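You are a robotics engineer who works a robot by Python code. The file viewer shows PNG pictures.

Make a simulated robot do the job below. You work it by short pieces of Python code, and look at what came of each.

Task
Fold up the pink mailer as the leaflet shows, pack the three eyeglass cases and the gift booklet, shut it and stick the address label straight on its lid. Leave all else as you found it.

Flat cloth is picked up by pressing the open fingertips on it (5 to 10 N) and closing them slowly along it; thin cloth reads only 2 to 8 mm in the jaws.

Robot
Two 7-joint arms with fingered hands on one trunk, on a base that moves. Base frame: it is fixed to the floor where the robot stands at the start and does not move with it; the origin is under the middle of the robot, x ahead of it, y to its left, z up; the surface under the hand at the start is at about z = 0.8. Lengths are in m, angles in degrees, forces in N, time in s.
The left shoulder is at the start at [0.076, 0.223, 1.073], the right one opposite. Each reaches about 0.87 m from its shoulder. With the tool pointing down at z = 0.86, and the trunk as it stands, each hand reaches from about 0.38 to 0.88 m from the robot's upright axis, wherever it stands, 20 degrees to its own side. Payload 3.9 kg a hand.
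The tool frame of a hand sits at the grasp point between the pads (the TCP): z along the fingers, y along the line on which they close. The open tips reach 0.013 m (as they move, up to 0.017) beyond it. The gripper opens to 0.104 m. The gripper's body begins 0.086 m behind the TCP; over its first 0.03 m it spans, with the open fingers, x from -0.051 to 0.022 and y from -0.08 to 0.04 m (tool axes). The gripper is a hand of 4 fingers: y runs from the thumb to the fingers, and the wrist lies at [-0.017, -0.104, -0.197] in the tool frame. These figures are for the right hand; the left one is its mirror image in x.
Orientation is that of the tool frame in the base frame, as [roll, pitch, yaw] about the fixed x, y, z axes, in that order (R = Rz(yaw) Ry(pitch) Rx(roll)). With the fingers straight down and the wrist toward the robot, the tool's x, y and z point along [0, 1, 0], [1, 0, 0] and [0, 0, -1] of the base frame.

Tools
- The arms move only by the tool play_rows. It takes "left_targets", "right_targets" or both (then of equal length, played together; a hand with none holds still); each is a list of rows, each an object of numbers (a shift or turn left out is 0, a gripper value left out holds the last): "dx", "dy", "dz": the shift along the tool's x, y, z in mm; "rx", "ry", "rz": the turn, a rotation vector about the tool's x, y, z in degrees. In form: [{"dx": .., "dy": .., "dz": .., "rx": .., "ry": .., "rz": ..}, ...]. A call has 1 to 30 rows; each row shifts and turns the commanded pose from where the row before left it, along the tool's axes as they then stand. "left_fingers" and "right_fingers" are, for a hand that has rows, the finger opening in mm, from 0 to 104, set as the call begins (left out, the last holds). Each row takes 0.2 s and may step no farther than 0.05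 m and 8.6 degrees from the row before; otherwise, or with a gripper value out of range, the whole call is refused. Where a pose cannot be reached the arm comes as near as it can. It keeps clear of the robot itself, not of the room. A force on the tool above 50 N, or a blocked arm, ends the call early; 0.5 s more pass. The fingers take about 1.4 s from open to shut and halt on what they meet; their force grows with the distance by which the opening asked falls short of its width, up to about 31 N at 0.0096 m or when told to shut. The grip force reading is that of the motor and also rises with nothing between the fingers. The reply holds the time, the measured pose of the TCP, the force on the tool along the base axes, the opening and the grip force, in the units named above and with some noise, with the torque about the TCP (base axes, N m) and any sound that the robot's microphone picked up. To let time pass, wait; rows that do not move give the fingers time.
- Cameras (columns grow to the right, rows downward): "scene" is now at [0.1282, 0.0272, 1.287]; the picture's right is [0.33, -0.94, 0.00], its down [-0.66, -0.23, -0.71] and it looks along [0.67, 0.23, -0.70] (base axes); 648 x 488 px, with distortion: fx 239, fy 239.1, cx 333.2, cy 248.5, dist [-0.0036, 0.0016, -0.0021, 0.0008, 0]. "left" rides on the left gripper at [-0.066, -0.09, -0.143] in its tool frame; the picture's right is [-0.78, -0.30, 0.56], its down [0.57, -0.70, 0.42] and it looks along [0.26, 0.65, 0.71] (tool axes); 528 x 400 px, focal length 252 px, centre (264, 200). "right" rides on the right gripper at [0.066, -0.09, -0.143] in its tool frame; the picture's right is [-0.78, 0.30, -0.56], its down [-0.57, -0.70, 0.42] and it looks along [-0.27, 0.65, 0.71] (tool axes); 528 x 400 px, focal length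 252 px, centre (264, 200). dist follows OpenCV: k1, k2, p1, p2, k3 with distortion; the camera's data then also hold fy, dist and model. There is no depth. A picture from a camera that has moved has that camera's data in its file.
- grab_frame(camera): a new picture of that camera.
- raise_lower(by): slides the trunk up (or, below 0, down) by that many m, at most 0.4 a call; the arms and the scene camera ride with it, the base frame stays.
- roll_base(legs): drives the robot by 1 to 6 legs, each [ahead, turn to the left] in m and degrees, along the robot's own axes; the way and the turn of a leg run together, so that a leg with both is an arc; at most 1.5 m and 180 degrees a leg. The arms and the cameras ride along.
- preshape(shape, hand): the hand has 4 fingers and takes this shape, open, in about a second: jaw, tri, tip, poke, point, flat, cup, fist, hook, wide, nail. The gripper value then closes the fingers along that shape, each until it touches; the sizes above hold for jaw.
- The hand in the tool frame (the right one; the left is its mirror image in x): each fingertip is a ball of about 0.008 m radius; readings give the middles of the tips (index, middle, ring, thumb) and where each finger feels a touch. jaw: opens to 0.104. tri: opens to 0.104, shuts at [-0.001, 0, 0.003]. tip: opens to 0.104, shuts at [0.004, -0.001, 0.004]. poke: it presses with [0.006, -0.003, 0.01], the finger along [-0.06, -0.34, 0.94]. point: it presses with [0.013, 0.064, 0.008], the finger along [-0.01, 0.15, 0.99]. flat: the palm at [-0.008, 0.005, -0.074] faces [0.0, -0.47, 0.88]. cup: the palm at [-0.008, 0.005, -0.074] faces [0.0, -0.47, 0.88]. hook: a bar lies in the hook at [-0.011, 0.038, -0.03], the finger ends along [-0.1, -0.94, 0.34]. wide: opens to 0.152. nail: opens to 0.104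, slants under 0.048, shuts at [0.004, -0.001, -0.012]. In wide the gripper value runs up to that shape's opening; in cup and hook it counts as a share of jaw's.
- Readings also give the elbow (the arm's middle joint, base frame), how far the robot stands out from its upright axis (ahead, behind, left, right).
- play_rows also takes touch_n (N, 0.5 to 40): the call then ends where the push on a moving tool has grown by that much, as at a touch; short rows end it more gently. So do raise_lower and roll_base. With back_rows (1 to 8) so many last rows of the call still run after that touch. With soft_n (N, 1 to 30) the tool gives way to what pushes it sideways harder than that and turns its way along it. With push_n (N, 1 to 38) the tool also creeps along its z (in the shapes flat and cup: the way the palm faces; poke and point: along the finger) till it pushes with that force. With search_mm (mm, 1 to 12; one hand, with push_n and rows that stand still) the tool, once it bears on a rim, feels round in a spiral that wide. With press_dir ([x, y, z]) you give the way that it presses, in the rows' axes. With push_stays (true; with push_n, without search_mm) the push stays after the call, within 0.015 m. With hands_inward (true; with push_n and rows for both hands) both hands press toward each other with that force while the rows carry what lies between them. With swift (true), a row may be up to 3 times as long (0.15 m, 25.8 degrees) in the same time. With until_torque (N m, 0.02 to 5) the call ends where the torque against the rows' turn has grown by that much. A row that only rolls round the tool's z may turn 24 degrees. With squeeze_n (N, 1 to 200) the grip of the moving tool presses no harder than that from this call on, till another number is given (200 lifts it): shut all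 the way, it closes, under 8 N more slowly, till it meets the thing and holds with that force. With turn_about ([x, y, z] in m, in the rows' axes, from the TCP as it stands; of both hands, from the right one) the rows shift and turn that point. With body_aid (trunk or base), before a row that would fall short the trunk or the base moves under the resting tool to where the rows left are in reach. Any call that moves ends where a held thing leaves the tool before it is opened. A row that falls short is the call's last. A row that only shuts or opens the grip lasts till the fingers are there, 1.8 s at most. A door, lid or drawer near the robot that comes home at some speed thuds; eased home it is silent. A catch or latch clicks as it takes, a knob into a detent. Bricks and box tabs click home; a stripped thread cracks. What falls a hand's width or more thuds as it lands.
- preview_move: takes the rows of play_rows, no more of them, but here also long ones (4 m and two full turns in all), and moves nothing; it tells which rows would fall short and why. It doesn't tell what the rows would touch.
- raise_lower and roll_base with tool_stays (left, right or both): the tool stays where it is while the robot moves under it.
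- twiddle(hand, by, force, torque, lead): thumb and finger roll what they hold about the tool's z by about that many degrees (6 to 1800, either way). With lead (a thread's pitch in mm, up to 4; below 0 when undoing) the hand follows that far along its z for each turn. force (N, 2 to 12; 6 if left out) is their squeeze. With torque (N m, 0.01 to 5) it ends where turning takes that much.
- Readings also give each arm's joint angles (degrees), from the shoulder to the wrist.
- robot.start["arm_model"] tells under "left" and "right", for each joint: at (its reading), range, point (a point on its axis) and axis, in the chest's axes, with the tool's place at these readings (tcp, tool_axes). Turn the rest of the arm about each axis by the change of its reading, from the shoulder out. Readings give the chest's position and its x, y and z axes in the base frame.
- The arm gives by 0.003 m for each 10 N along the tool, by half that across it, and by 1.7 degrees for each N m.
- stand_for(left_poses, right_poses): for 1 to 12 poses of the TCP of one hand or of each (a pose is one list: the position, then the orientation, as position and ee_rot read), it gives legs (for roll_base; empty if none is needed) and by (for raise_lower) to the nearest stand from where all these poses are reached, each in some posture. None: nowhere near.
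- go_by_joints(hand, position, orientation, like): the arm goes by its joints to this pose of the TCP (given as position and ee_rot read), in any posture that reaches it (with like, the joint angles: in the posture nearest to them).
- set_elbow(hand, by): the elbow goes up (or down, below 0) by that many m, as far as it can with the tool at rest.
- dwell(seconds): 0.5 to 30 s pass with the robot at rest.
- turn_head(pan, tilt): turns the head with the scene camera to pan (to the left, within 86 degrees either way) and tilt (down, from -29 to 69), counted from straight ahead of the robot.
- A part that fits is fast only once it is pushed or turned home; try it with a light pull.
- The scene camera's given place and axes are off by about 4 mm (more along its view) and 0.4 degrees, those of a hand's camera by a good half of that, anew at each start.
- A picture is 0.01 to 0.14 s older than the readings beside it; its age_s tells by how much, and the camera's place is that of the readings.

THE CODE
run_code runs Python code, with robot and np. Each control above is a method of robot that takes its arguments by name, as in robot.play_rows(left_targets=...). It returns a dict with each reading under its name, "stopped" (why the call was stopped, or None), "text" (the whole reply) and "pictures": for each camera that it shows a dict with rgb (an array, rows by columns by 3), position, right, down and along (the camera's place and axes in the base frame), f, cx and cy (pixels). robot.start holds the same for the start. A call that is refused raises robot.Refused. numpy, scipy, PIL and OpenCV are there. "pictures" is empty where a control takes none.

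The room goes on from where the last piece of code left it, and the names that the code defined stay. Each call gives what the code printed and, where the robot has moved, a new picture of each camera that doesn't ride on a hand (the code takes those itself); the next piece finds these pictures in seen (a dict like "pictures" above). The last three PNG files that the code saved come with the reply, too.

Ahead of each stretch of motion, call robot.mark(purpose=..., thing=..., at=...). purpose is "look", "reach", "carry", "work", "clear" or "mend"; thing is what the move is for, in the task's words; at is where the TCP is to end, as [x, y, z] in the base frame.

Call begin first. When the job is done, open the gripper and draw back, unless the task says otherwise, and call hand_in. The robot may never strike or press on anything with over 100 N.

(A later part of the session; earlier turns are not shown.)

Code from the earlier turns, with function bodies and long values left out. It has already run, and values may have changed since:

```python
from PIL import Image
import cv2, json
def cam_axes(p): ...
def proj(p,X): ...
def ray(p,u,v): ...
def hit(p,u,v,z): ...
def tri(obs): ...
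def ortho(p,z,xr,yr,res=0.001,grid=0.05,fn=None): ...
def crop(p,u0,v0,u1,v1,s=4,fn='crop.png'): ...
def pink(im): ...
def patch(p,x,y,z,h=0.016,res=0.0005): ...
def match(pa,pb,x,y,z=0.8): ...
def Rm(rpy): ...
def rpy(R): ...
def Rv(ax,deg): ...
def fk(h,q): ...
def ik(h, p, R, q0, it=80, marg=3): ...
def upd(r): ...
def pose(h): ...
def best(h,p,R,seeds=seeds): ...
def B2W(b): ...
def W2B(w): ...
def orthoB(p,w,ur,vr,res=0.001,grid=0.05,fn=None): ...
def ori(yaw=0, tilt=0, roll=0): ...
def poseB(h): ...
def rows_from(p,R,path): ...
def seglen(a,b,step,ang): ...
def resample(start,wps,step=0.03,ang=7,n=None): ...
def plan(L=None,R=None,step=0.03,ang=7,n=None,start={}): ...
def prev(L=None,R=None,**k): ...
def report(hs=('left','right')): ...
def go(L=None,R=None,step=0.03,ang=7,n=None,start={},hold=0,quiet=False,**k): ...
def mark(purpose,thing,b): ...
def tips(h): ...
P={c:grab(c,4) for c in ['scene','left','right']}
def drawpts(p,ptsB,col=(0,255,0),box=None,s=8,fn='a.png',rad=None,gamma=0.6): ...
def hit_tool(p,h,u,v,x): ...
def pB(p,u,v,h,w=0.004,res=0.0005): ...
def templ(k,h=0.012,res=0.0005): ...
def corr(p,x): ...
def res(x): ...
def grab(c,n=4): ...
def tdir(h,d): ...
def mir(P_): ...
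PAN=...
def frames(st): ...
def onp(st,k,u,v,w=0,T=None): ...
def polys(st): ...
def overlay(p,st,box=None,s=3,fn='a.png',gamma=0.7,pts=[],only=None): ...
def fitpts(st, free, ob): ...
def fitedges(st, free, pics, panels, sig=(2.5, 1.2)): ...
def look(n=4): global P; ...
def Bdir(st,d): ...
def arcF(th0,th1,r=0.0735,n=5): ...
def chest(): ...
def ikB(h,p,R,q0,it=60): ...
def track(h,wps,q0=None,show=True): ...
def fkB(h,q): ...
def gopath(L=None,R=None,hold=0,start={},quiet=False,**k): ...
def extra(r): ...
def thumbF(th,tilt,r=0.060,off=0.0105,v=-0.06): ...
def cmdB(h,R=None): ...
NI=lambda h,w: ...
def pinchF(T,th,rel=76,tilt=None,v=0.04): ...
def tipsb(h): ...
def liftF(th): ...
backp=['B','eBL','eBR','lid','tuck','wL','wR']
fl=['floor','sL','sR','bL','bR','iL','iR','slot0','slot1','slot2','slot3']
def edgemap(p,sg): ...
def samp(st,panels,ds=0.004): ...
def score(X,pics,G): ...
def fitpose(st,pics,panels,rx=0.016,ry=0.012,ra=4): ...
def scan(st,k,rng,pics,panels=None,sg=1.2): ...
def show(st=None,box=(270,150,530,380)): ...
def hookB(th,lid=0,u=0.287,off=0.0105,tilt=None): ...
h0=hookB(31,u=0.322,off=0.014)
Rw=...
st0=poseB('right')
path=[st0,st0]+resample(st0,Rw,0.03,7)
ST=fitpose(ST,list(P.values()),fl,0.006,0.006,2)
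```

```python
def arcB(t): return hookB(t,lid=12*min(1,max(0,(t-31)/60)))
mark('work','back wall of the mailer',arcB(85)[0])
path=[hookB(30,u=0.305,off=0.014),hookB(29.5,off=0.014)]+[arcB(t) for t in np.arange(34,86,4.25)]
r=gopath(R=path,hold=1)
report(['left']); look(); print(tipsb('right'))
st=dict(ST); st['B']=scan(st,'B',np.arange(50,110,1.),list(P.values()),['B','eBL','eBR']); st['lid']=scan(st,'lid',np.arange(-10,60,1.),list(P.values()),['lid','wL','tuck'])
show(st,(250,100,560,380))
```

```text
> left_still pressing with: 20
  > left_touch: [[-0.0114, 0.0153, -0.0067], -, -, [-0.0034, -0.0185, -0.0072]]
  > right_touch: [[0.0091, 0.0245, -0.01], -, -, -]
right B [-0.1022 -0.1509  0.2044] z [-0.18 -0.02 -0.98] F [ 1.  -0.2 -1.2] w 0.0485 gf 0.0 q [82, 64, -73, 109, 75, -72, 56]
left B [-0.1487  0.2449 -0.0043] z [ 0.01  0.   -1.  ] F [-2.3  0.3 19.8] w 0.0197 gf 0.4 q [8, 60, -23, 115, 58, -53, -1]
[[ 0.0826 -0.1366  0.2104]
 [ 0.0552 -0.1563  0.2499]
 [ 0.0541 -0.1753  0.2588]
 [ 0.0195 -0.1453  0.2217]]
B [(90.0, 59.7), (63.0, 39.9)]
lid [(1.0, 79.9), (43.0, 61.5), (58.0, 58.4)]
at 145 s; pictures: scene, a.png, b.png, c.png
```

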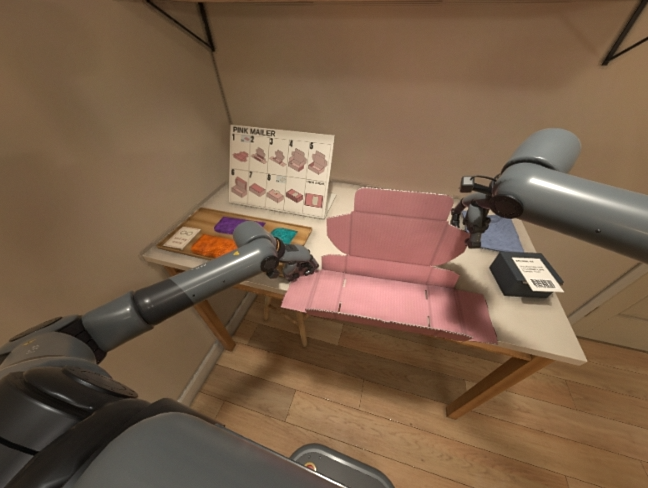

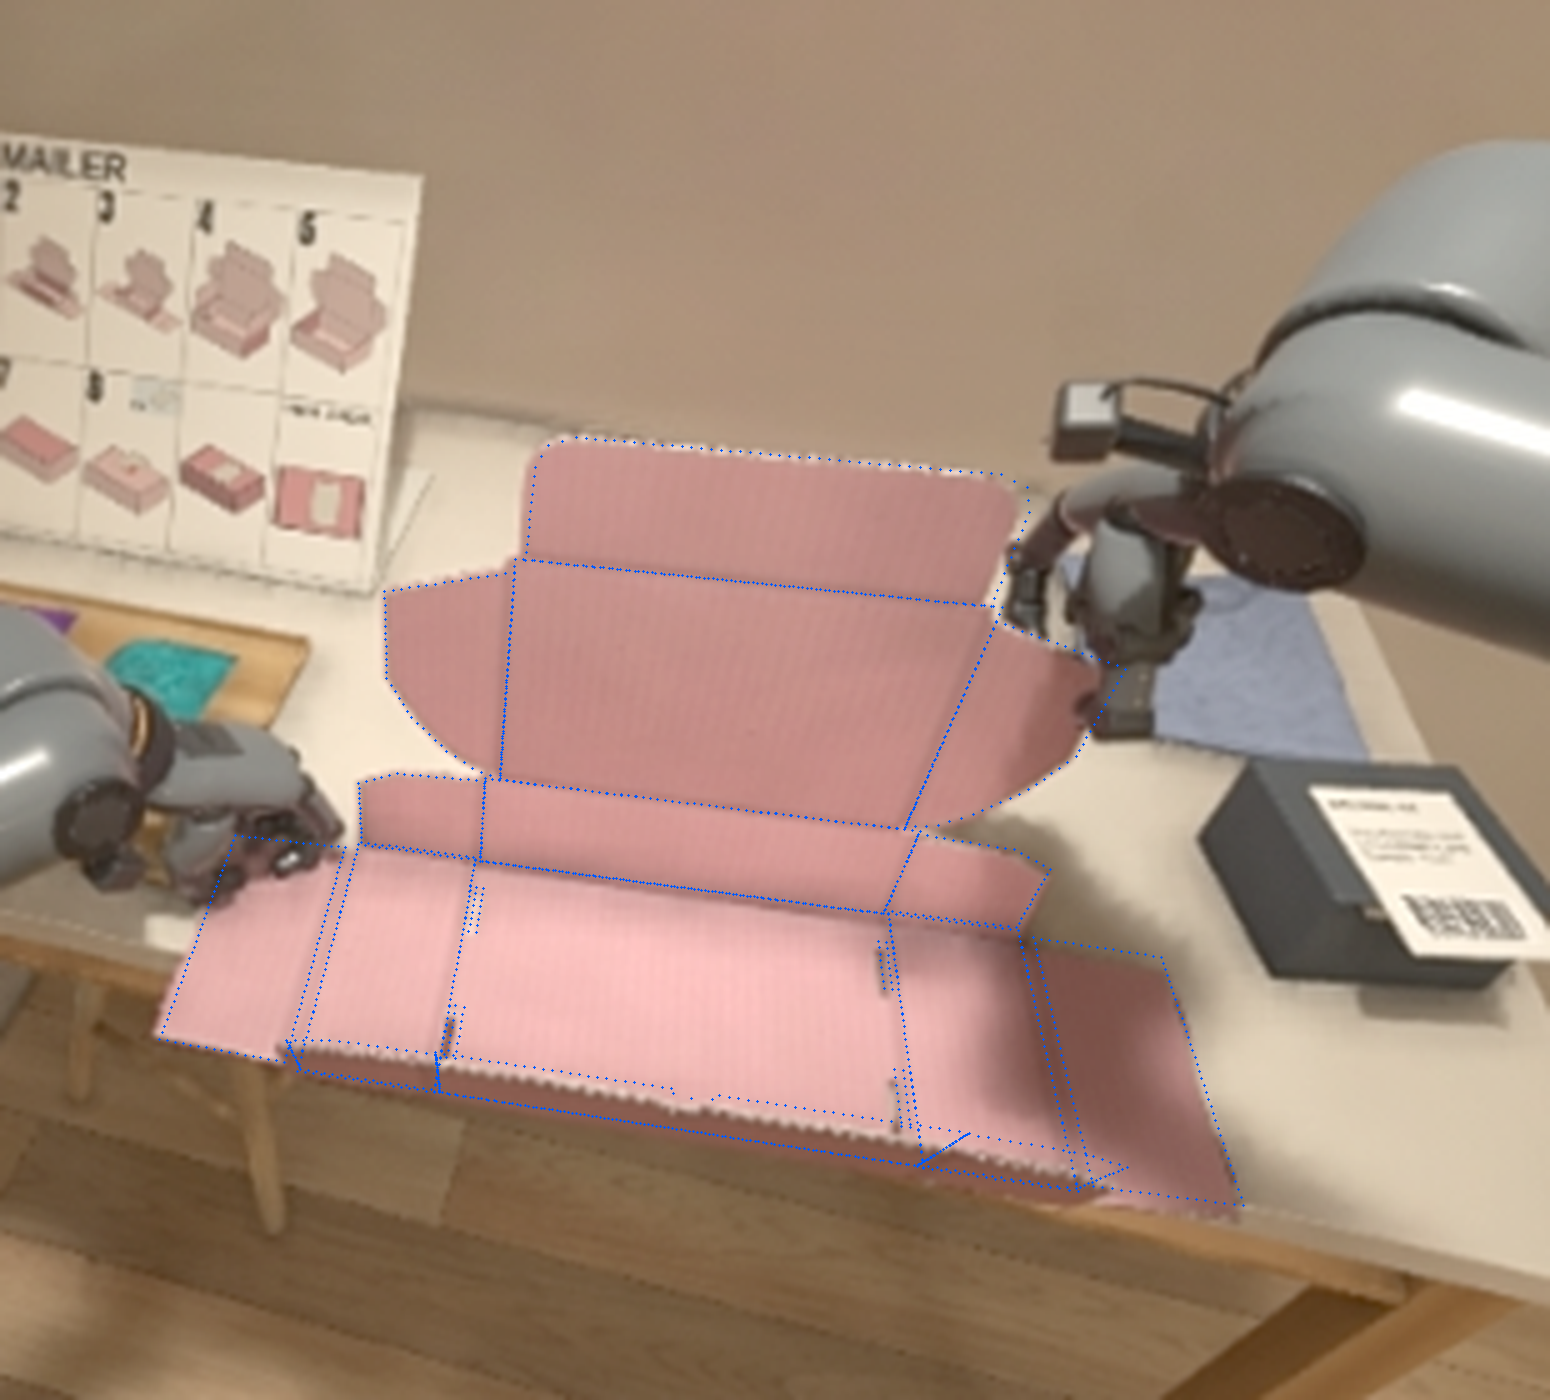

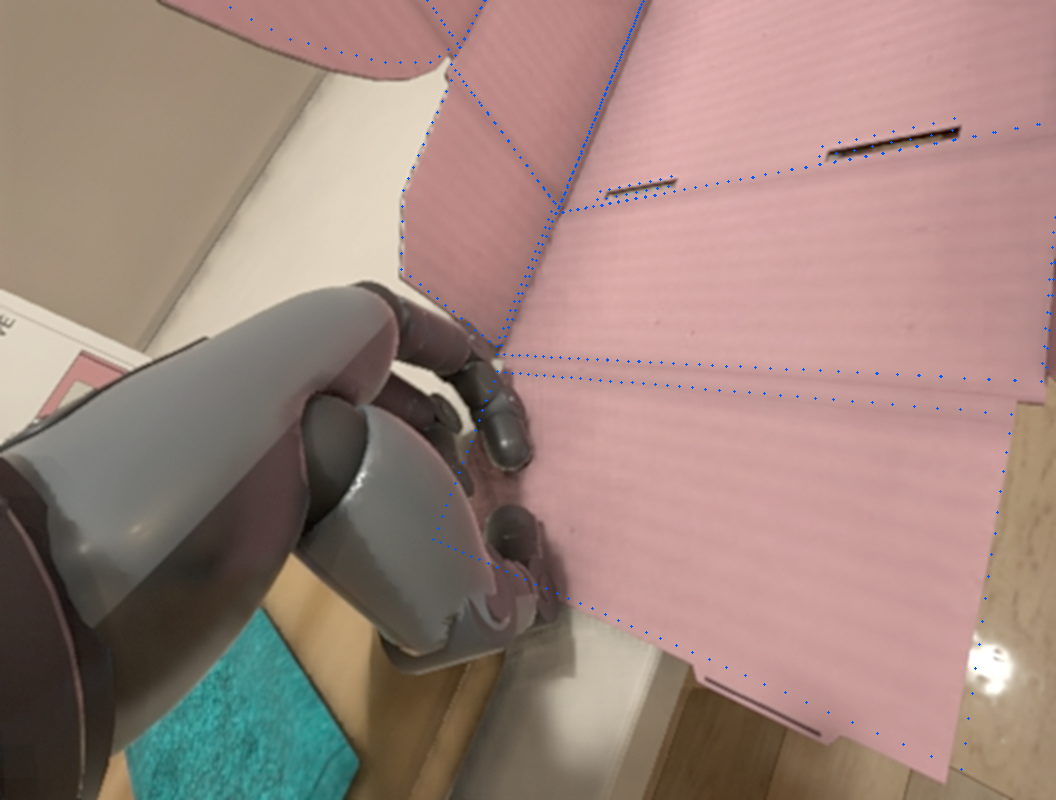

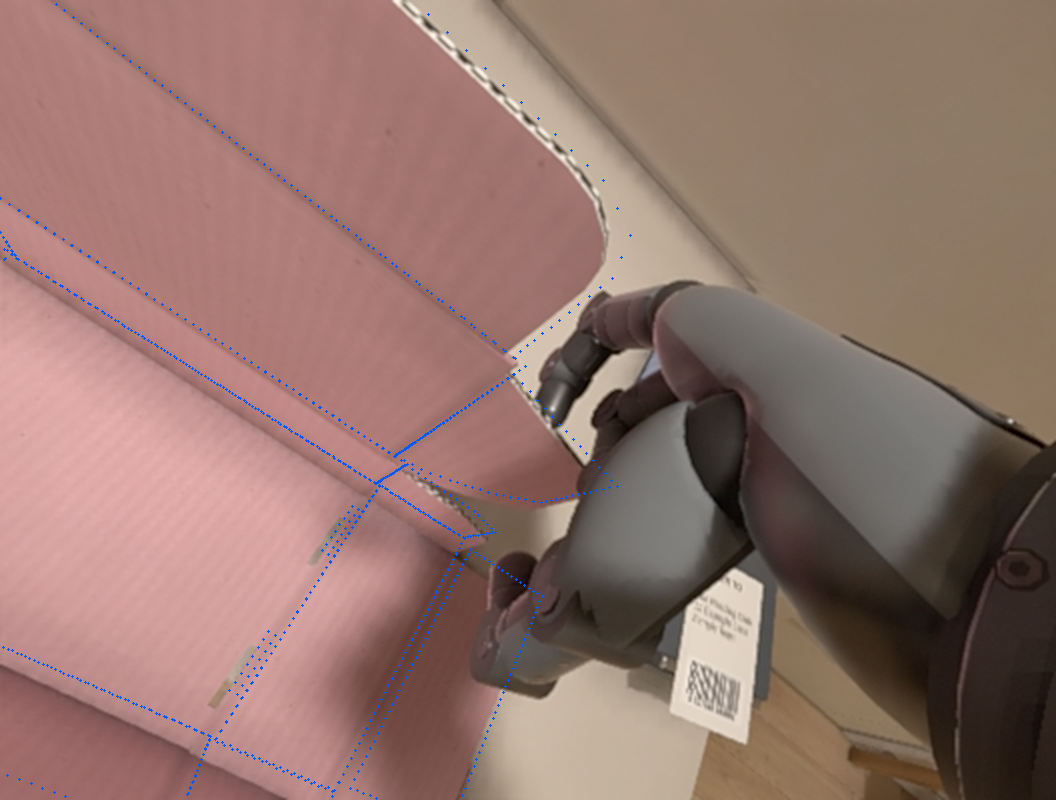

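```python
fl=['floor','sL','bL','iL','sR','bR','iR']
st=fitpose(st,list(P.values()),fl)
st['B']=scan(st,'B',np.arange(70,110,1.),list(P.values()),['B','eBL','eBR']); st['lid']=scan(st,'lid',np.arange(-10,30,1.),list(P.values()),['lid','wL','tuck'])
st['wR']=scan(st,'wR',np.arange(-10,30,1.),list(P.values()),['wR'])
R_,t_=frames(st)['wR']; print('index in wing frame',R_.T@(tips('right')[0]-t_), PAN['wR'][3])
show(st,(250,100,560,380))
```

```text
pose [-0.1545 -0.008   3.6   ]
B [(100.0, 41.0)]
lid [(7.0, 48.4), (11.0, 43.1), (27.0, 42.0)]
wR [(-2.0, 12.2), (19.0, 7.7), (27.0, 7.1)]
index in wing frame [ 0.28172567 -0.13691729 -0.0468137 ] [(0.155, -0.112), (0.16, -0.128), (0.172, -0.143), (0.195, -0.163), (0.222, -0.1765), (0.281, -0.1765), (0.301, -0.112)]
at 145 s; pictures: a.png, b.png, c.png
```

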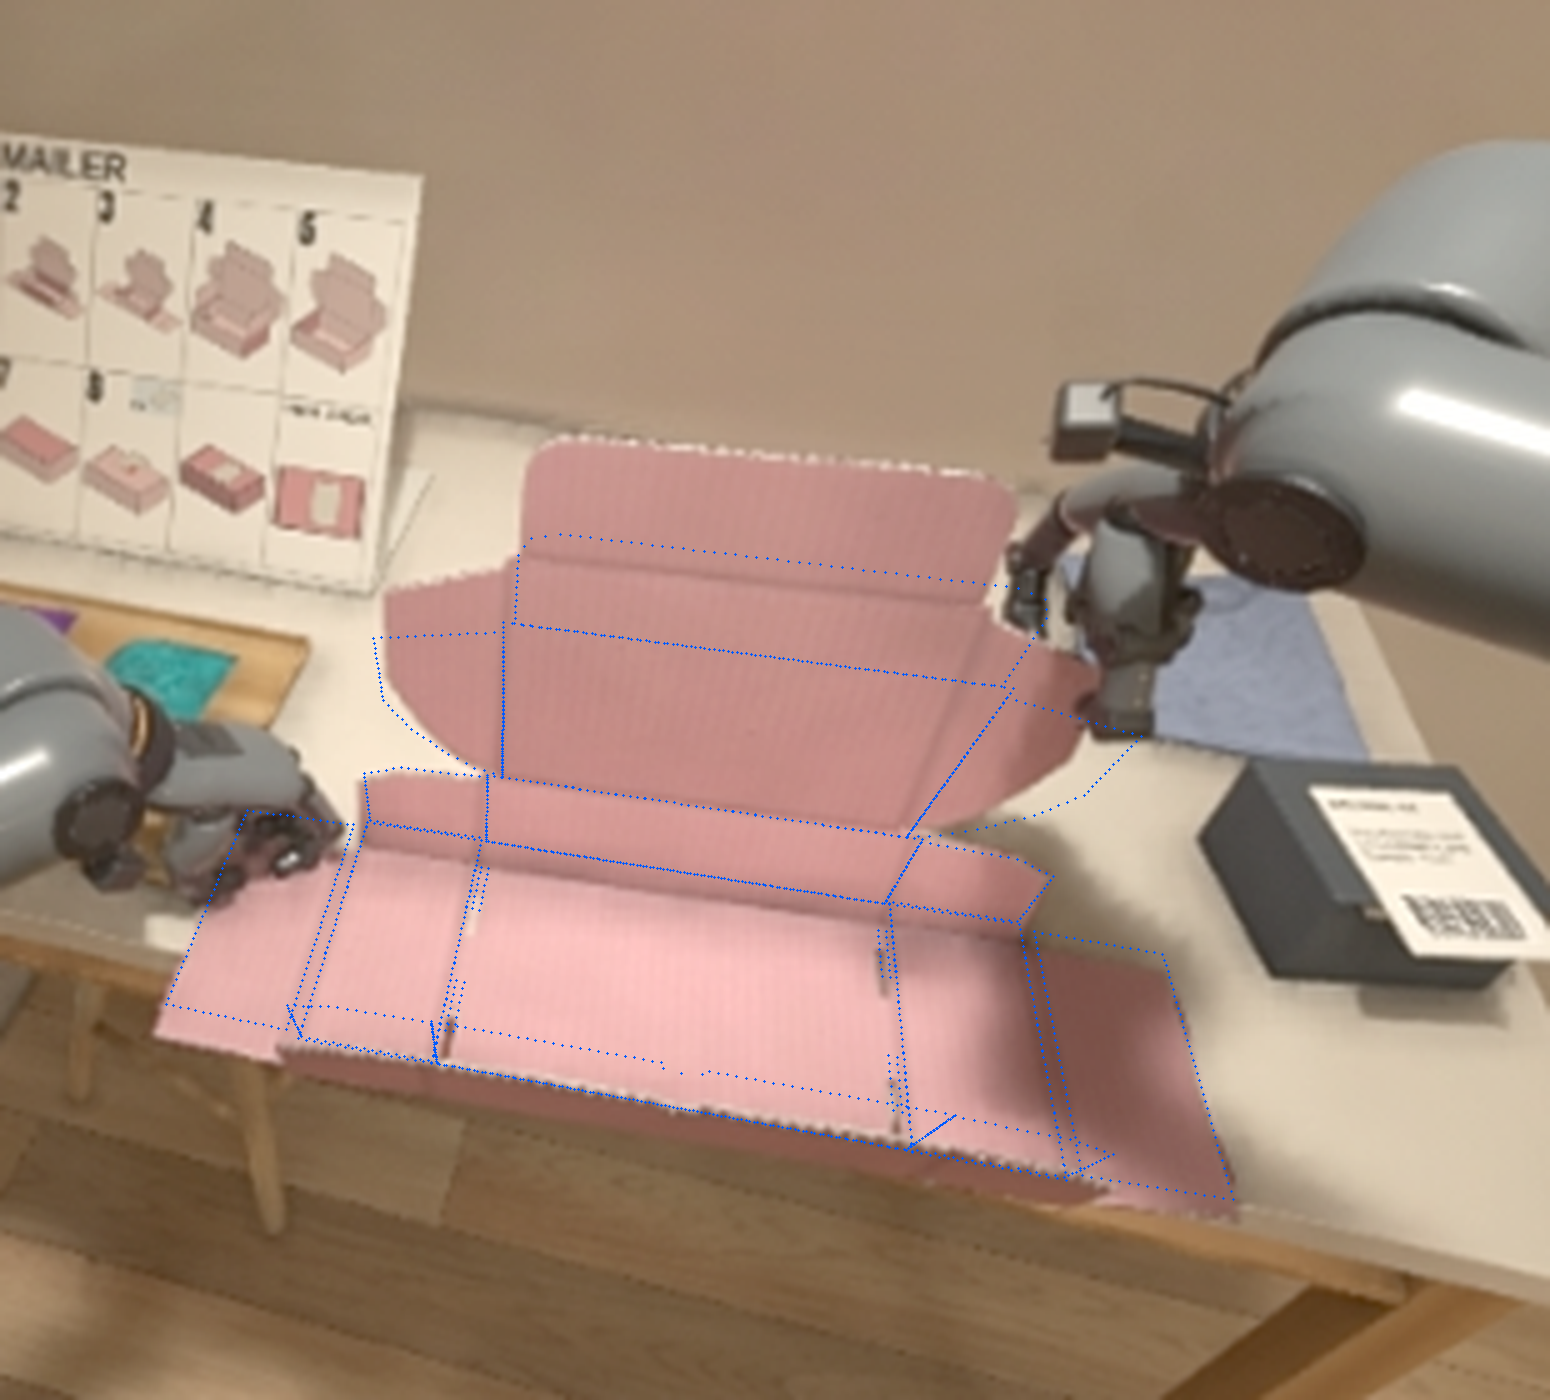

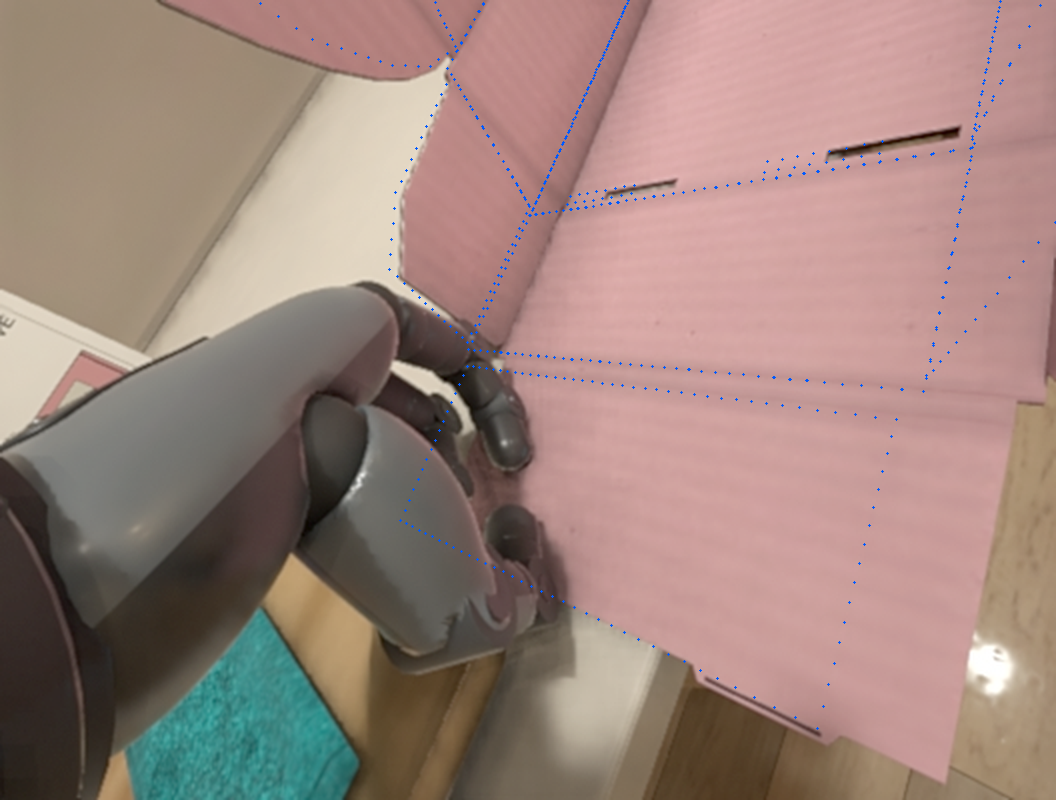

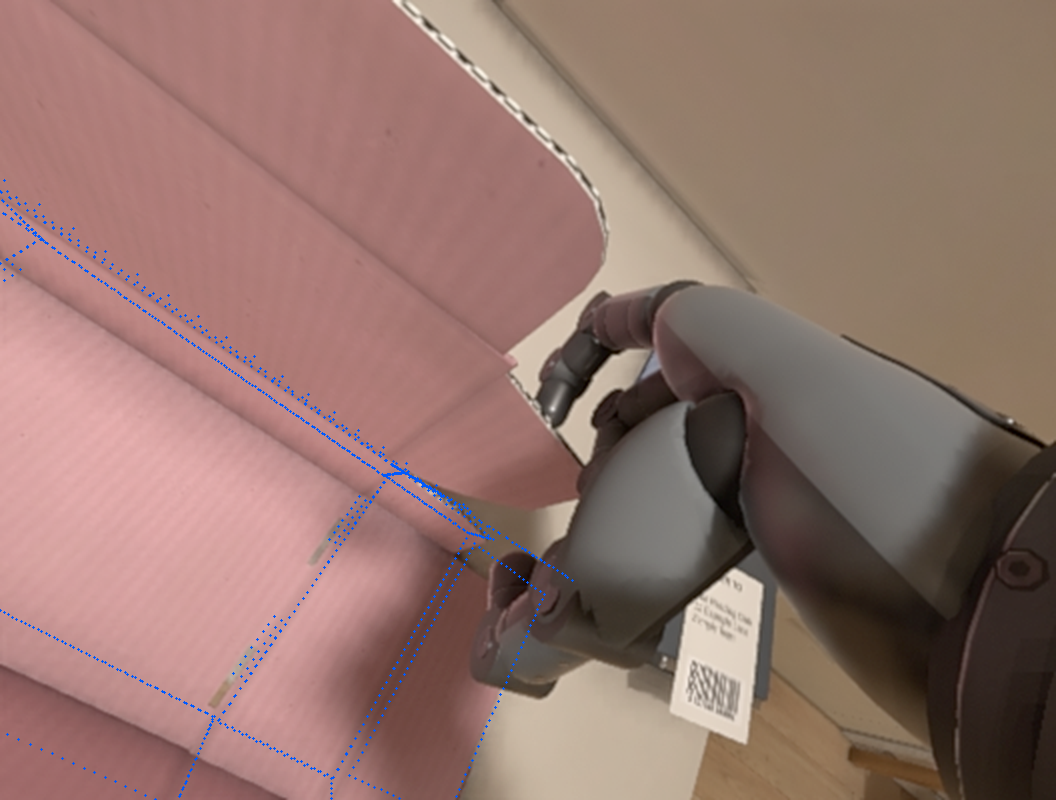

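```python
from scipy.optimize import minimize
def inpoly(pts,poly):
    x,y=pts[:,0],pts[:,1]; ins=np.zeros(len(pts),bool); n=len(poly)
    for i in range(n):
        (x1,y1),(x2,y2)=poly[i],poly[(i+1)%n]
        if y1!=y2: ins^=((y1>y)!=(y2>y))&(x<(x2-x1)*(y-y1)/(y2-y1)+x1)
    return ins
def visible(X,cam,st,tol=0.005):
    T=frames(st); vis=np.ones(len(X),bool); D=X-cam; Ln=np.linalg.norm(D,axis=1); D=D/Ln[:,None]
    for k in PAN:
        R,t=T[k]; o=R.T@(cam-t); d=D@R
        with np.errstate(all='ignore'): s=-o[2]/d[:,2]
        h=o+s[:,None]*d; loc=(X-t)@R
        vis&=~((s>0)&(s<Ln-tol)&(np.abs(loc[:,2])>0.002)&inpoly(np.nan_to_num(h[:,:2]),PAN[k][3]))
    return vis
def edgepts(ds=0.004):
    E={}; seen_=[]
    for k in PAN:
        Q=np.array([(u,v,0.) for u,v in PAN[k][3]]); X=[];Tn=[]
        for a,b in zip(Q,np.roll(Q,-1,0)):
            L=np.linalg.norm(b-a); n=max(1,int(round(L/ds)))
            par=PAN[k][0]
            if par is not None:
                ax=np.array(PAN[k][2],float); p=np.array([*PAN[k][1],0.])
                if np.linalg.norm(np.cross(a-p,ax))<1e-6 and np.linalg.norm(np.cross(b-p,ax))<1e-6: continue
            X.append(a+(b-a)*((np.arange(n)+0.5)/n)[:,None]); Tn.append(np.tile((b-a)/L,(n,1)))
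        E[k]=(np.vstack(X),np.vstack(Tn))
    return E
EP=edgepts()
def epts(st,panels):
    T=frames(st); return np.vstack([EP[k][0]@T[k][0].T+T[k][1] for k in panels]),np.vstack([EP[k][1]@T[k][0].T for k in panels])
def tensor(p,sg):
    rgb=p['rgb'].astype(np.float32); pk=pink(p['rgb']).astype(np.float32)
    m=cv2.dilate((cv2.GaussianBlur(pk,(0,0),1.0)>0.11).astype(np.uint8),np.ones((5,5),np.uint8)).astype(np.float32)
    ch=[cv2.GaussianBlur(np.log(rgb.mean(2)+8),(0,0),0.7)*0.6,cv2.GaussianBlur(np.clip(pk,0.06,0.16),(0,0),0.7)*3]
    J=np.zeros(pk.shape+(3,),np.float32)
    for c in ch:
        gx=cv2.Sobel(c,cv2.CV_32F,1,0)/8; gy=cv2.Sobel(c,cv2.CV_32F,0,1)/8
        J+=np.dstack([gx*gx,gx*gy,gy*gy])
    mag=np.sqrt(J[...,0]+J[...,2])+1e-9; J*=((mag/(mag+0.03))/mag**2*m)[...,None]
    return cv2.GaussianBlur(J,(0,0),sg)
def score2(st,panels,pics,Js,vis):
    X,Tn=epts(st,panels); c=0
    for p,J,v in zip(pics,Js,vis):
        if not v.any(): continue
        uv=proj(p,B2W(X[v])); t=proj(p,B2W(X[v]+0.002*Tn[v]))-uv; t/=np.linalg.norm(t,axis=1)[:,None]+1e-9
        uv=uv.astype(np.float32); j=cv2.remap(J,uv[None,:,0],uv[None,:,1],cv2.INTER_LINEAR)[0]
        nx,ny=-t[:,1],t[:,0]
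        c+=((j[:,0]*nx*nx+2*j[:,1]*nx*ny+j[:,2]*ny*ny)-(j[:,0]*ny*ny-2*j[:,1]*nx*ny+j[:,2]*nx*nx)).clip(0).sum()
    return float(c)
def visl(st,panels,pics):
    X,_=epts(st,panels); out=[]
    for p in pics:
        XW=B2W(X); z=(XW-p['position'])@p['along']; uv=proj(p,XW); H,W=p['rgb'].shape[:2]
        out.append(visible(X,W2B(p['position']),st)&(z>0.04)&(uv[:,0]>2)&(uv[:,0]<W-3)&(uv[:,1]>2)&(uv[:,1]<H-3))
    return out
def fit(st,keys,panels=None,pics=None,sgs=(3,1.5,0.8),quiet=False):
    pics=pics or list(P.values()); panels=panels or list(PAN); st=dict(st)
    sc=np.array([0.001 if k in 'xy' else (0.3 if k=='yaw' else 1.0) for k in keys])
    for sg in sgs:
        Js=[tensor(p,sg) for p in pics]; vis=visl(st,panels,pics); x0=np.array([st[k] for k in keys])
        f=lambda d:-score2({**st,**dict(zip(keys,x0+d*sc))},panels,pics,Js,vis)
        r=minimize(f,np.zeros(len(keys)),method='L-BFGS-B',options=dict(eps=0.15,maxiter=25),bounds=[(-4*sg,4*sg)]*len(keys))
        st.update({k:float(x) for k,x in zip(keys,x0+r.x*sc)})
    if not quiet: print({k:round(st[k],4 if k in 'xy' else 1) for k in keys},'score',round(-r.fun,1))
    return st
def scan2(st,k,rng,panels=None,pics=None,sg=1.2):
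    pics=pics or list(P.values()); panels=panels or [k]; Js=[tensor(p,sg) for p in pics]
    out=np.array([score2({**st,k:a},panels,pics,Js,visl({**st,k:a},panels,pics)) for a in rng])
    pk=[i for i in range(1,len(out)-1) if out[i]>=out[i-1] and out[i]>=out[i+1]]
    pk=sorted(pk,key=lambda i:-out[i])[:3]; print(k,[(float(rng[i]),round(float(out[i]),1)) for i in pk])
    return float(rng[pk[0]]) if pk else st[k]
def overlay(p,st,box=None,s=3,fn='a.png',gamma=0.7,pts=[],only=None):
    H,W=p['rgb'].shape[:2]; box=box or (0,0,W,H); u0,v0,u1,v1=box
    im=Image.fromarray((255*(p['rgb']/255.)**gamma).astype(np.uint8)).crop(box); im=np.array(im.resize((im.width*s,im.height*s),Image.LANCZOS))
    if st:
        pn=only or list(PAN); X,_=epts(st,pn); v=visl(st,pn,[p])[0]
        if v.any():
          for uv in (proj(p,B2W(X[v]))-[u0,v0]+0.5)*s:
            if 0<=uv[0]<im.shape[1] and 0<=uv[1]<im.shape[0]: cv2.circle(im,(int(uv[0]),int(uv[1])),1,(0,90,255),-1)
    for b in pts:
        uv=(proj(p,B2W(b))-[u0,v0]+0.5)*s; cv2.drawMarker(im,(int(uv[0]),int(uv[1])),(0,255,0),cv2.MARKER_CROSS,9,1)
    Image.fromarray(im).save(fn)
def show(st=None,box=(270,160,530,370),s=4):
    st=st or ST
    overlay(P['scene'],st,box,s,'a.png'); overlay(P['left'],st,None,2,'b.png'); overlay(P['right'],st,None,2,'c.png')
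import time; t0=time.time()
st=fit({**ST,'B':88,'lid':2,'x':-0.169,'yaw':4.8},['x','y','yaw','F','B','lid','wR','tuck'])
print(time.time()-t0)
R_,t_=frames(st)['wR']; print('index in wing frame',R_.T@(tips('right')[0]-t_))
show(st)
```

```text
{'x': -0.173, 'y': -0.0053, 'yaw': 4.1, 'F': 72.9, 'B': 86.7, 'lid': 3.5, 'wR': 0.7, 'tuck': 3.3} score 768.4
4.511627435684204
index in wing frame [ 0.28903208 -0.13982953 -0.0089378 ]
at 145 s; pictures: a.png, b.png, c.png
```

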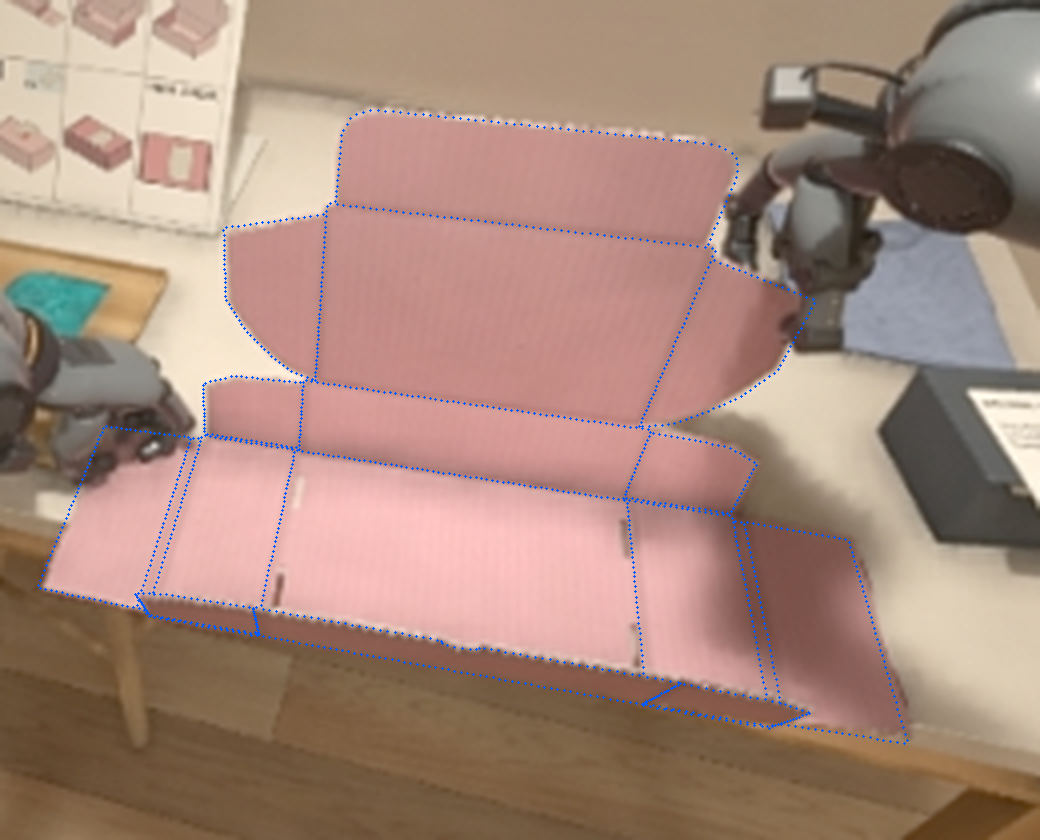

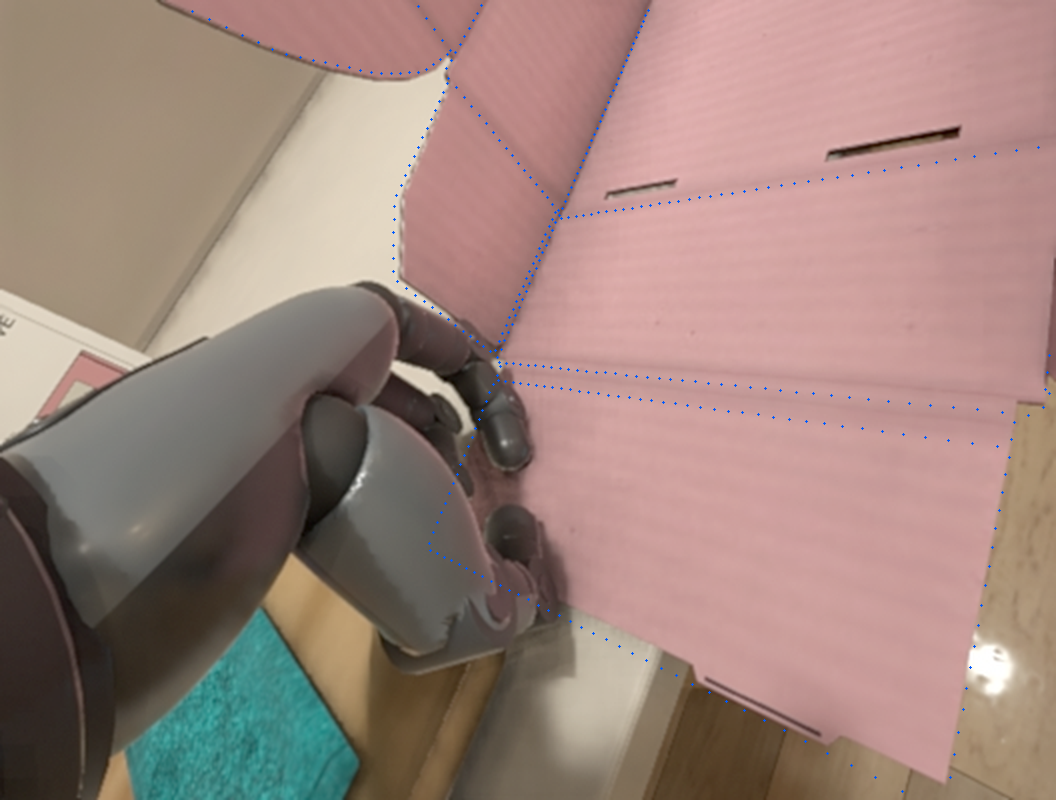

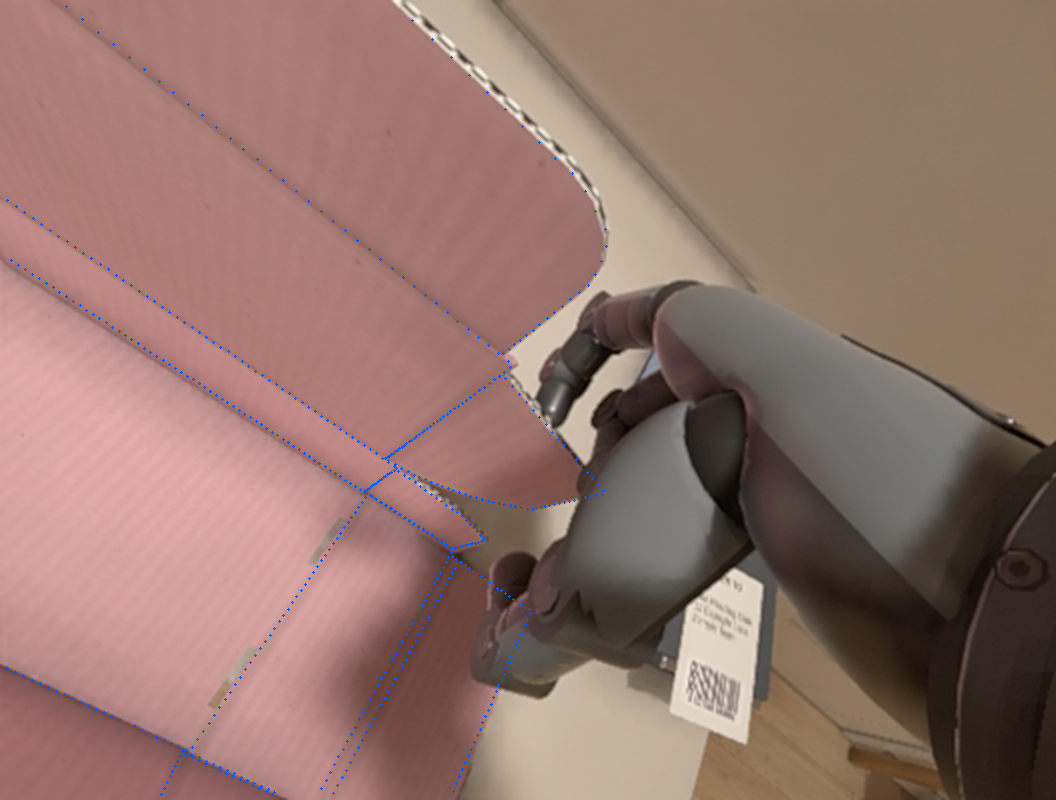

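```python
ST=st; ST['y']=-0.0065
def arcB(t,u=0.279): return hookB(t,lid=4,u=u)
mark('work','back wall of the mailer',arcB(130)[0])
path=[arcB(88,0.284)]+[arcB(t) for t in np.arange(92,131,4.2)]
r=gopath(R=path,hold=1)
report(['left']); look()
st=fit({**ST,'B':130},['x','y','yaw','B','lid','wR','tuck'])
R_,t_=frames(st)['wR']; print('index in wing frame',R_.T@(tips('right')[0]-t_))
show(st)
```

```text
> left_still pressing with: 20
  > left_touch: [[-0.0113, 0.0143, -0.0074], -, -, [-0.0045, -0.0174, -0.0065]]
  > right_touch: [[0.0142, 0.0262, -0.0032], -, -, -]
right B [-0.2432 -0.1548  0.1591] z [-0.39 -0.02 -0.92] F [1.  0.6 0.2] w 0.0485 gf 0.1 q [76, 76, -72, 132, 81, -77, 66]
left B [-0.1487  0.245  -0.0043] z [ 0.01  0.   -1.  ] F [-1.8 -1.5 18.9] w 0.0197 gf 0.7 q [8, 60, -23, 114, 58, -53, -1]
{'x': -0.1736, 'y': -0.0092, 'yaw': 3.8, 'B': 128.6, 'lid': 1.4, 'wR': 7.2, 'tuck': 11.6} score 729.7
index in wing frame [ 0.28092644 -0.13090918 -0.00470336]
at 147 s; pictures: scene, a.png, b.png, c.png
```

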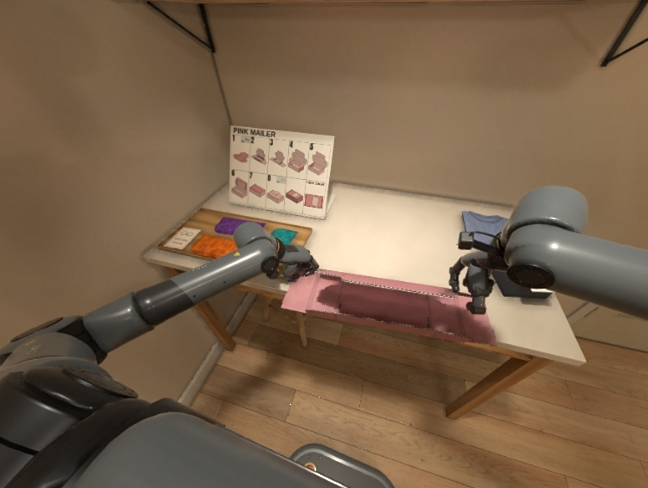

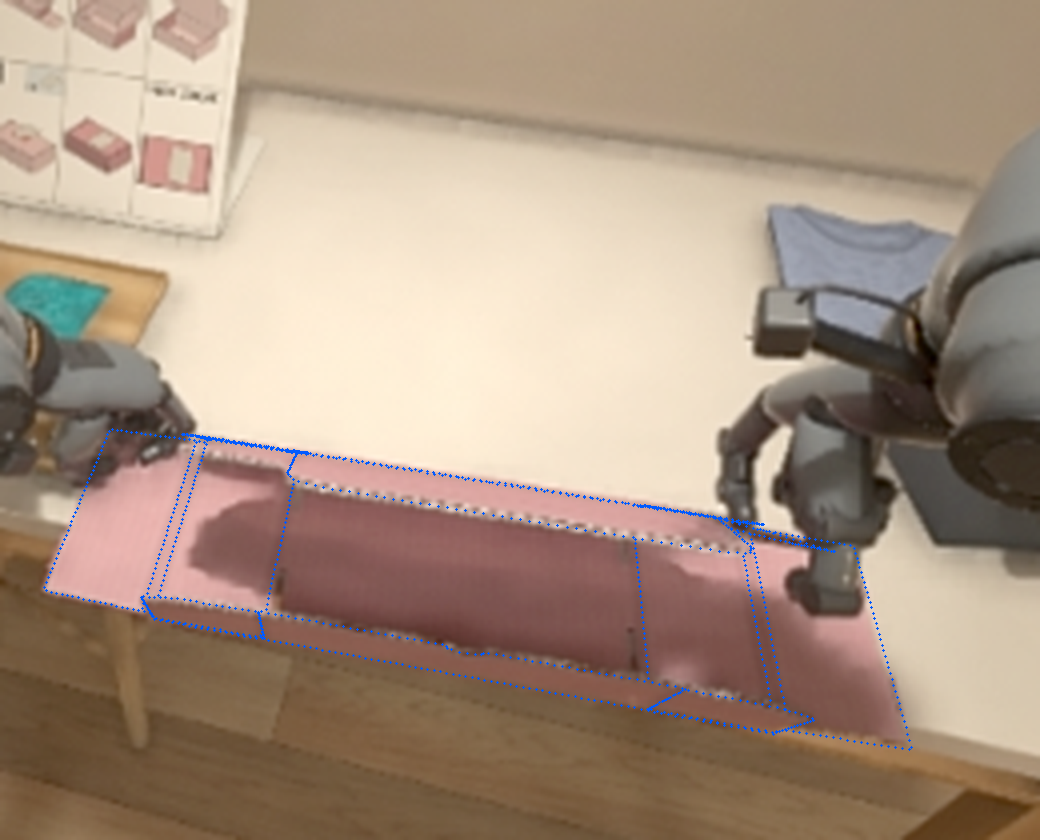

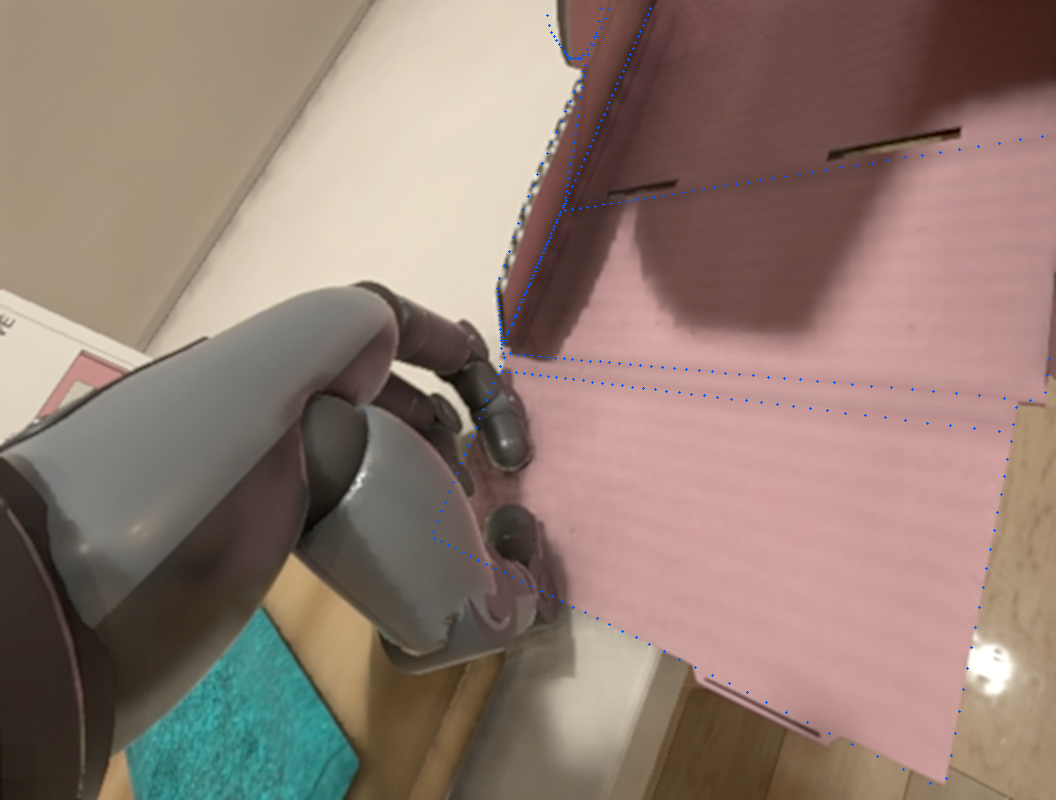

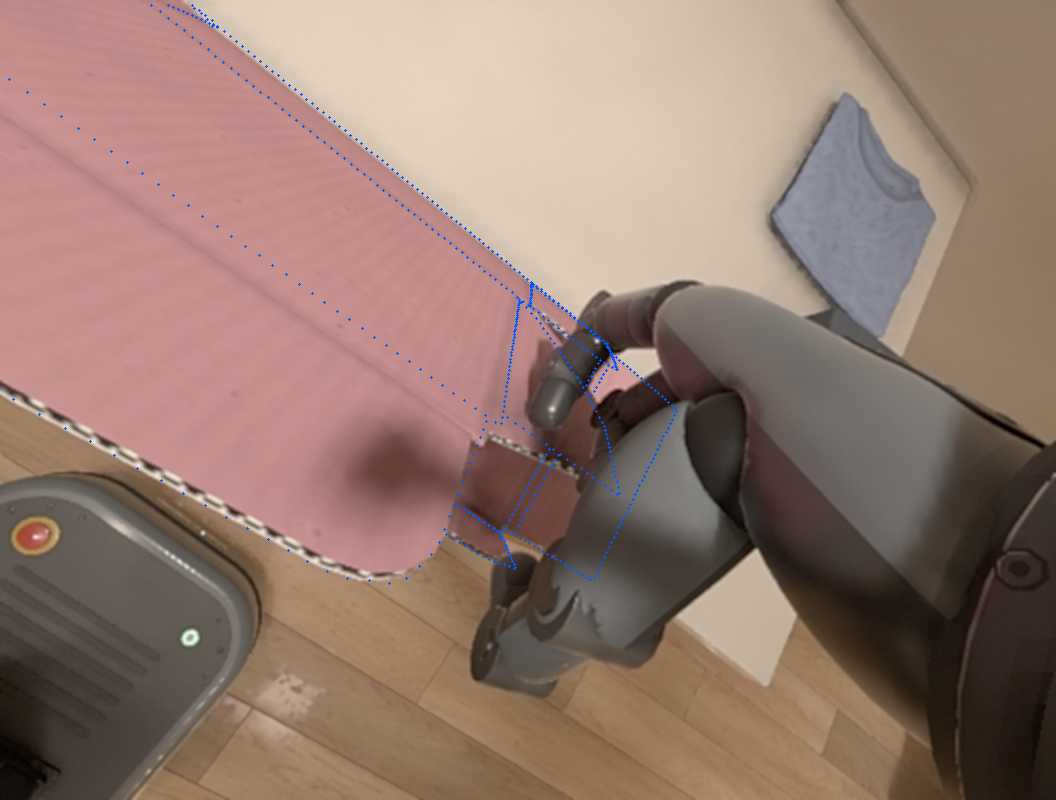

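```python
ST.update(x=-0.1735,y=-0.008,yaw=3.85,B=67,lid=0,wR=0,tuck=0)
def holdpose(h,panel,u,v,yaw,tilt=0,roll=0,up=0.0,st=None):
    st=st or ST; R=ori(st['yaw']+yaw,tilt,roll); tipmid=np.array([0.005 if h=='right' else -0.005,0,-0.012])
    return onp(st,panel,u,v,0.0095+up)-R@tipmid,R
q=track('right',[arcB(138),arcB(110),arcB(80),hookB(72,u=0.32)])
for yaw in (45,60,75,90):
    print('yaw',yaw); track('right',[(np.array([-0.17,-0.1,0.2]),ori(yaw/2,0)),holdpose('right','sL',0.03,0.165,yaw,0,0,0.08),holdpose('right','sL',0.03,0.165,yaw,0,0)],q0=q)
LT=np.array([0,-0.0325,-0.0125])
def innerpose(side,th,u=-0.055,r=0.258,tilt=25,yaw=90,off=0.0105,st=None):
    st=st or ST; s=1 if side=='L' else -1
    R=ori(st['yaw']-s*yaw,tilt)
    return onp({**st,'b'+side:th/2,'i'+side:th/2},'i'+side,u,s*r,-off)-R@LT,R
for yaw in (60,75,90):
    print('left yaw',yaw); track('left',[innerpose('L',0,yaw=yaw,r=0.3),innerpose('L',0,yaw=yaw),innerpose('L',90,yaw=yaw),innerpose('L',178,yaw=yaw,tilt=10)])
```

```text
[-0.264 -0.159  0.139] [76, 77, -75, 134, 81, -76, 68] marg 9 err 0.0 0.0 elbow [-0.47 -0.46  0.41] wrist [-0.27 -0.18  0.36]
[-0.183 -0.153  0.188] [83, 72, -75, 123, 80, -75, 63] marg 21 err 0.0 0.0 elbow [-0.45 -0.44  0.42] wrist [-0.22 -0.17  0.41]
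[-0.08  -0.146  0.191] [82, 61, -76, 105, 72, -69, 58] marg 39 err 0.0 0.0 elbow [-0.41 -0.41  0.4 ] wrist [-0.15 -0.17  0.4 ]
[-0.032 -0.143  0.218] [85, 55, -75, 93, 73, -69, 53] marg 46 err 0.0 0.0 elbow [-0.39 -0.38  0.41] wrist [-0.11 -0.17  0.43]
yaw 45
[-0.17 -0.1   0.2 ] [74, 72, -70, 130, 62, -62, 57] marg 14 err 0.0 0.0 elbow [-0.46 -0.45  0.39] wrist [-0.26 -0.16  0.4 ]
[-0.151  0.155  0.079] [74, 23, -79, 93, 53, -53, 41] marg 46 err 0.0 0.0 elbow [-0.35 -0.26  0.3 ] wrist [-0.21  0.07  0.28]
[-0.151  0.155 -0.001] [64, 18, -80, 85, 44, -49, 38] marg 40 err 0.0 0.0 elbow [-0.37 -0.24  0.24] wrist [-0.21  0.07  0.2 ]
yaw 60
[-0.17 -0.1   0.2 ] [73, 72, -68, 129, 67, -58, 46] marg 15 err 0.0 0.0 elbow [-0.46 -0.45  0.39] wrist [-0.25 -0.17  0.4 ]
[-0.15   0.156  0.079] [74, 23, -76, 90, 67, -49, 17] marg 45 err 0.0 0.0 elbow [-0.35 -0.25  0.3 ] wrist [-0.18  0.06  0.28]
[-0.15   0.156 -0.001] [65, 17, -77, 82, 59, -45, 13] marg 40 err 0.0 0.0 elbow [-0.36 -0.24  0.25] wrist [-0.18  0.06  0.2 ]
yaw 75
[-0.17 -0.1   0.2 ] [72, 73, -67, 127, 73, -55, 36] marg 16 err 0.0 0.0 elbow [-0.46 -0.45  0.39] wrist [-0.24 -0.18  0.4 ]
[-0.15   0.158  0.079] [74, 20, -72, 83, 82, -51, -9] marg 43 err 0.0 0.0 elbow [-0.35 -0.24  0.3 ] wrist [-0.15  0.05  0.28]
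[-0.15   0.158 -0.001] [66, 15, -73, 76, 76, -48, -15] marg 37 err 0.0 0.0 elbow [-0.36 -0.23  0.25] wrist [-0.15  0.05  0.2 ]
yaw 90
[-0.17 -0.1   0.2 ] [72, 73, -65, 125, 80, -53, 24] marg 18 err 0.0 0.0 elbow [-0.46 -0.45  0.39] wrist [-0.23 -0.19  0.4 ]
[-0.15   0.159  0.079] [74, 15, -66, 74, 92, -60, -33] marg 38 err 0.0 0.0 elbow [-0.35 -0.22  0.29] wrist [-0.13  0.06  0.28]
[-0.15   0.159 -0.001] [66, 9, -66, 66, 87, -57, -40] marg 32 err 0.0 0.0 elbow [-0.36 -0.2   0.25] wrist [-0.13  0.06  0.2 ]
left yaw 60
[-0.229  0.259 -0.007] [-20, 52, 4, 118, 100, -47, -58] marg 26 err 0.0 0.0 elbow [-0.66  0.46  0.19] wrist [-0.31  0.42  0.13]
[-0.226  0.217 -0.007] [-18, 48, -1, 121, 89, -45, -51] marg 22 err 0.0 0.0 elbow [-0.65  0.44  0.17] wrist [-0.31  0.37  0.13]
[-0.223  0.172  0.063] [-15, 51, -2, 132, 79, -46, -32] marg 11 err 0.0 0.0 elbow [-0.64  0.45  0.17] wrist [-0.31  0.33  0.2 ]
[-0.219  0.104  0.015] [2, 49, -26, 129, 51, -53, -8] marg 15 err 0.0 0.0 elbow [-0.56  0.43  0.16] wrist [-0.28  0.23  0.19]
left yaw 75
[-0.237  0.255 -0.007] [-12, 49, 4, 110, 106, -65, -69] marg 33 err 0.0 0.0 elbow [-0.63  0.45  0.17] wrist [-0.28  0.43  0.13]
[-0.234  0.213 -0.007] [-11, 45, 1, 114, 98, -63, -64] marg 29 err 0.0 0.0 elbow [-0.63  0.43  0.15] wrist [-0.28  0.39  0.13]
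[-0.231  0.168  0.063] [-8, 47, 1, 125, 94, -61, -49] marg 18 err 0.0 0.0 elbow [-0.61  0.44  0.16] wrist [-0.27  0.34  0.2 ]
[-0.227  0.1    0.015] [7, 51, -25, 125, 69, -57, -27] marg 18 err 0.0 0.0 elbow [-0.54  0.44  0.17] wrist [-0.26  0.24  0.19]
left yaw 90
[-0.246  0.253 -0.007] [-4, 52, 0, 103, 112, -77, -79] marg 37 err 0.0 0.0 elbow [-0.59  0.45  0.18] wrist [-0.24  0.43  0.13]
[-0.243  0.211 -0.007] [-3, 48, -3, 107, 107, -75, -74] marg 37 err 0.0 0.0 elbow [-0.59  0.44  0.16] wrist [-0.24  0.39  0.13]
[-0.24   0.166  0.063] [0, 50, -2, 117, 106, -72, -61] marg 26 err 0.0 0.0 elbow [-0.57  0.45  0.17] wrist [-0.24  0.34  0.2 ]
[-0.236  0.098  0.015] [13, 53, -26, 120, 85, -63, -43] marg 23 err 0.0 0.0 elbow [-0.52  0.44  0.18] wrist [-0.23  0.24  0.19]
at 147 s; pictures: none, as the robot has not moved
```

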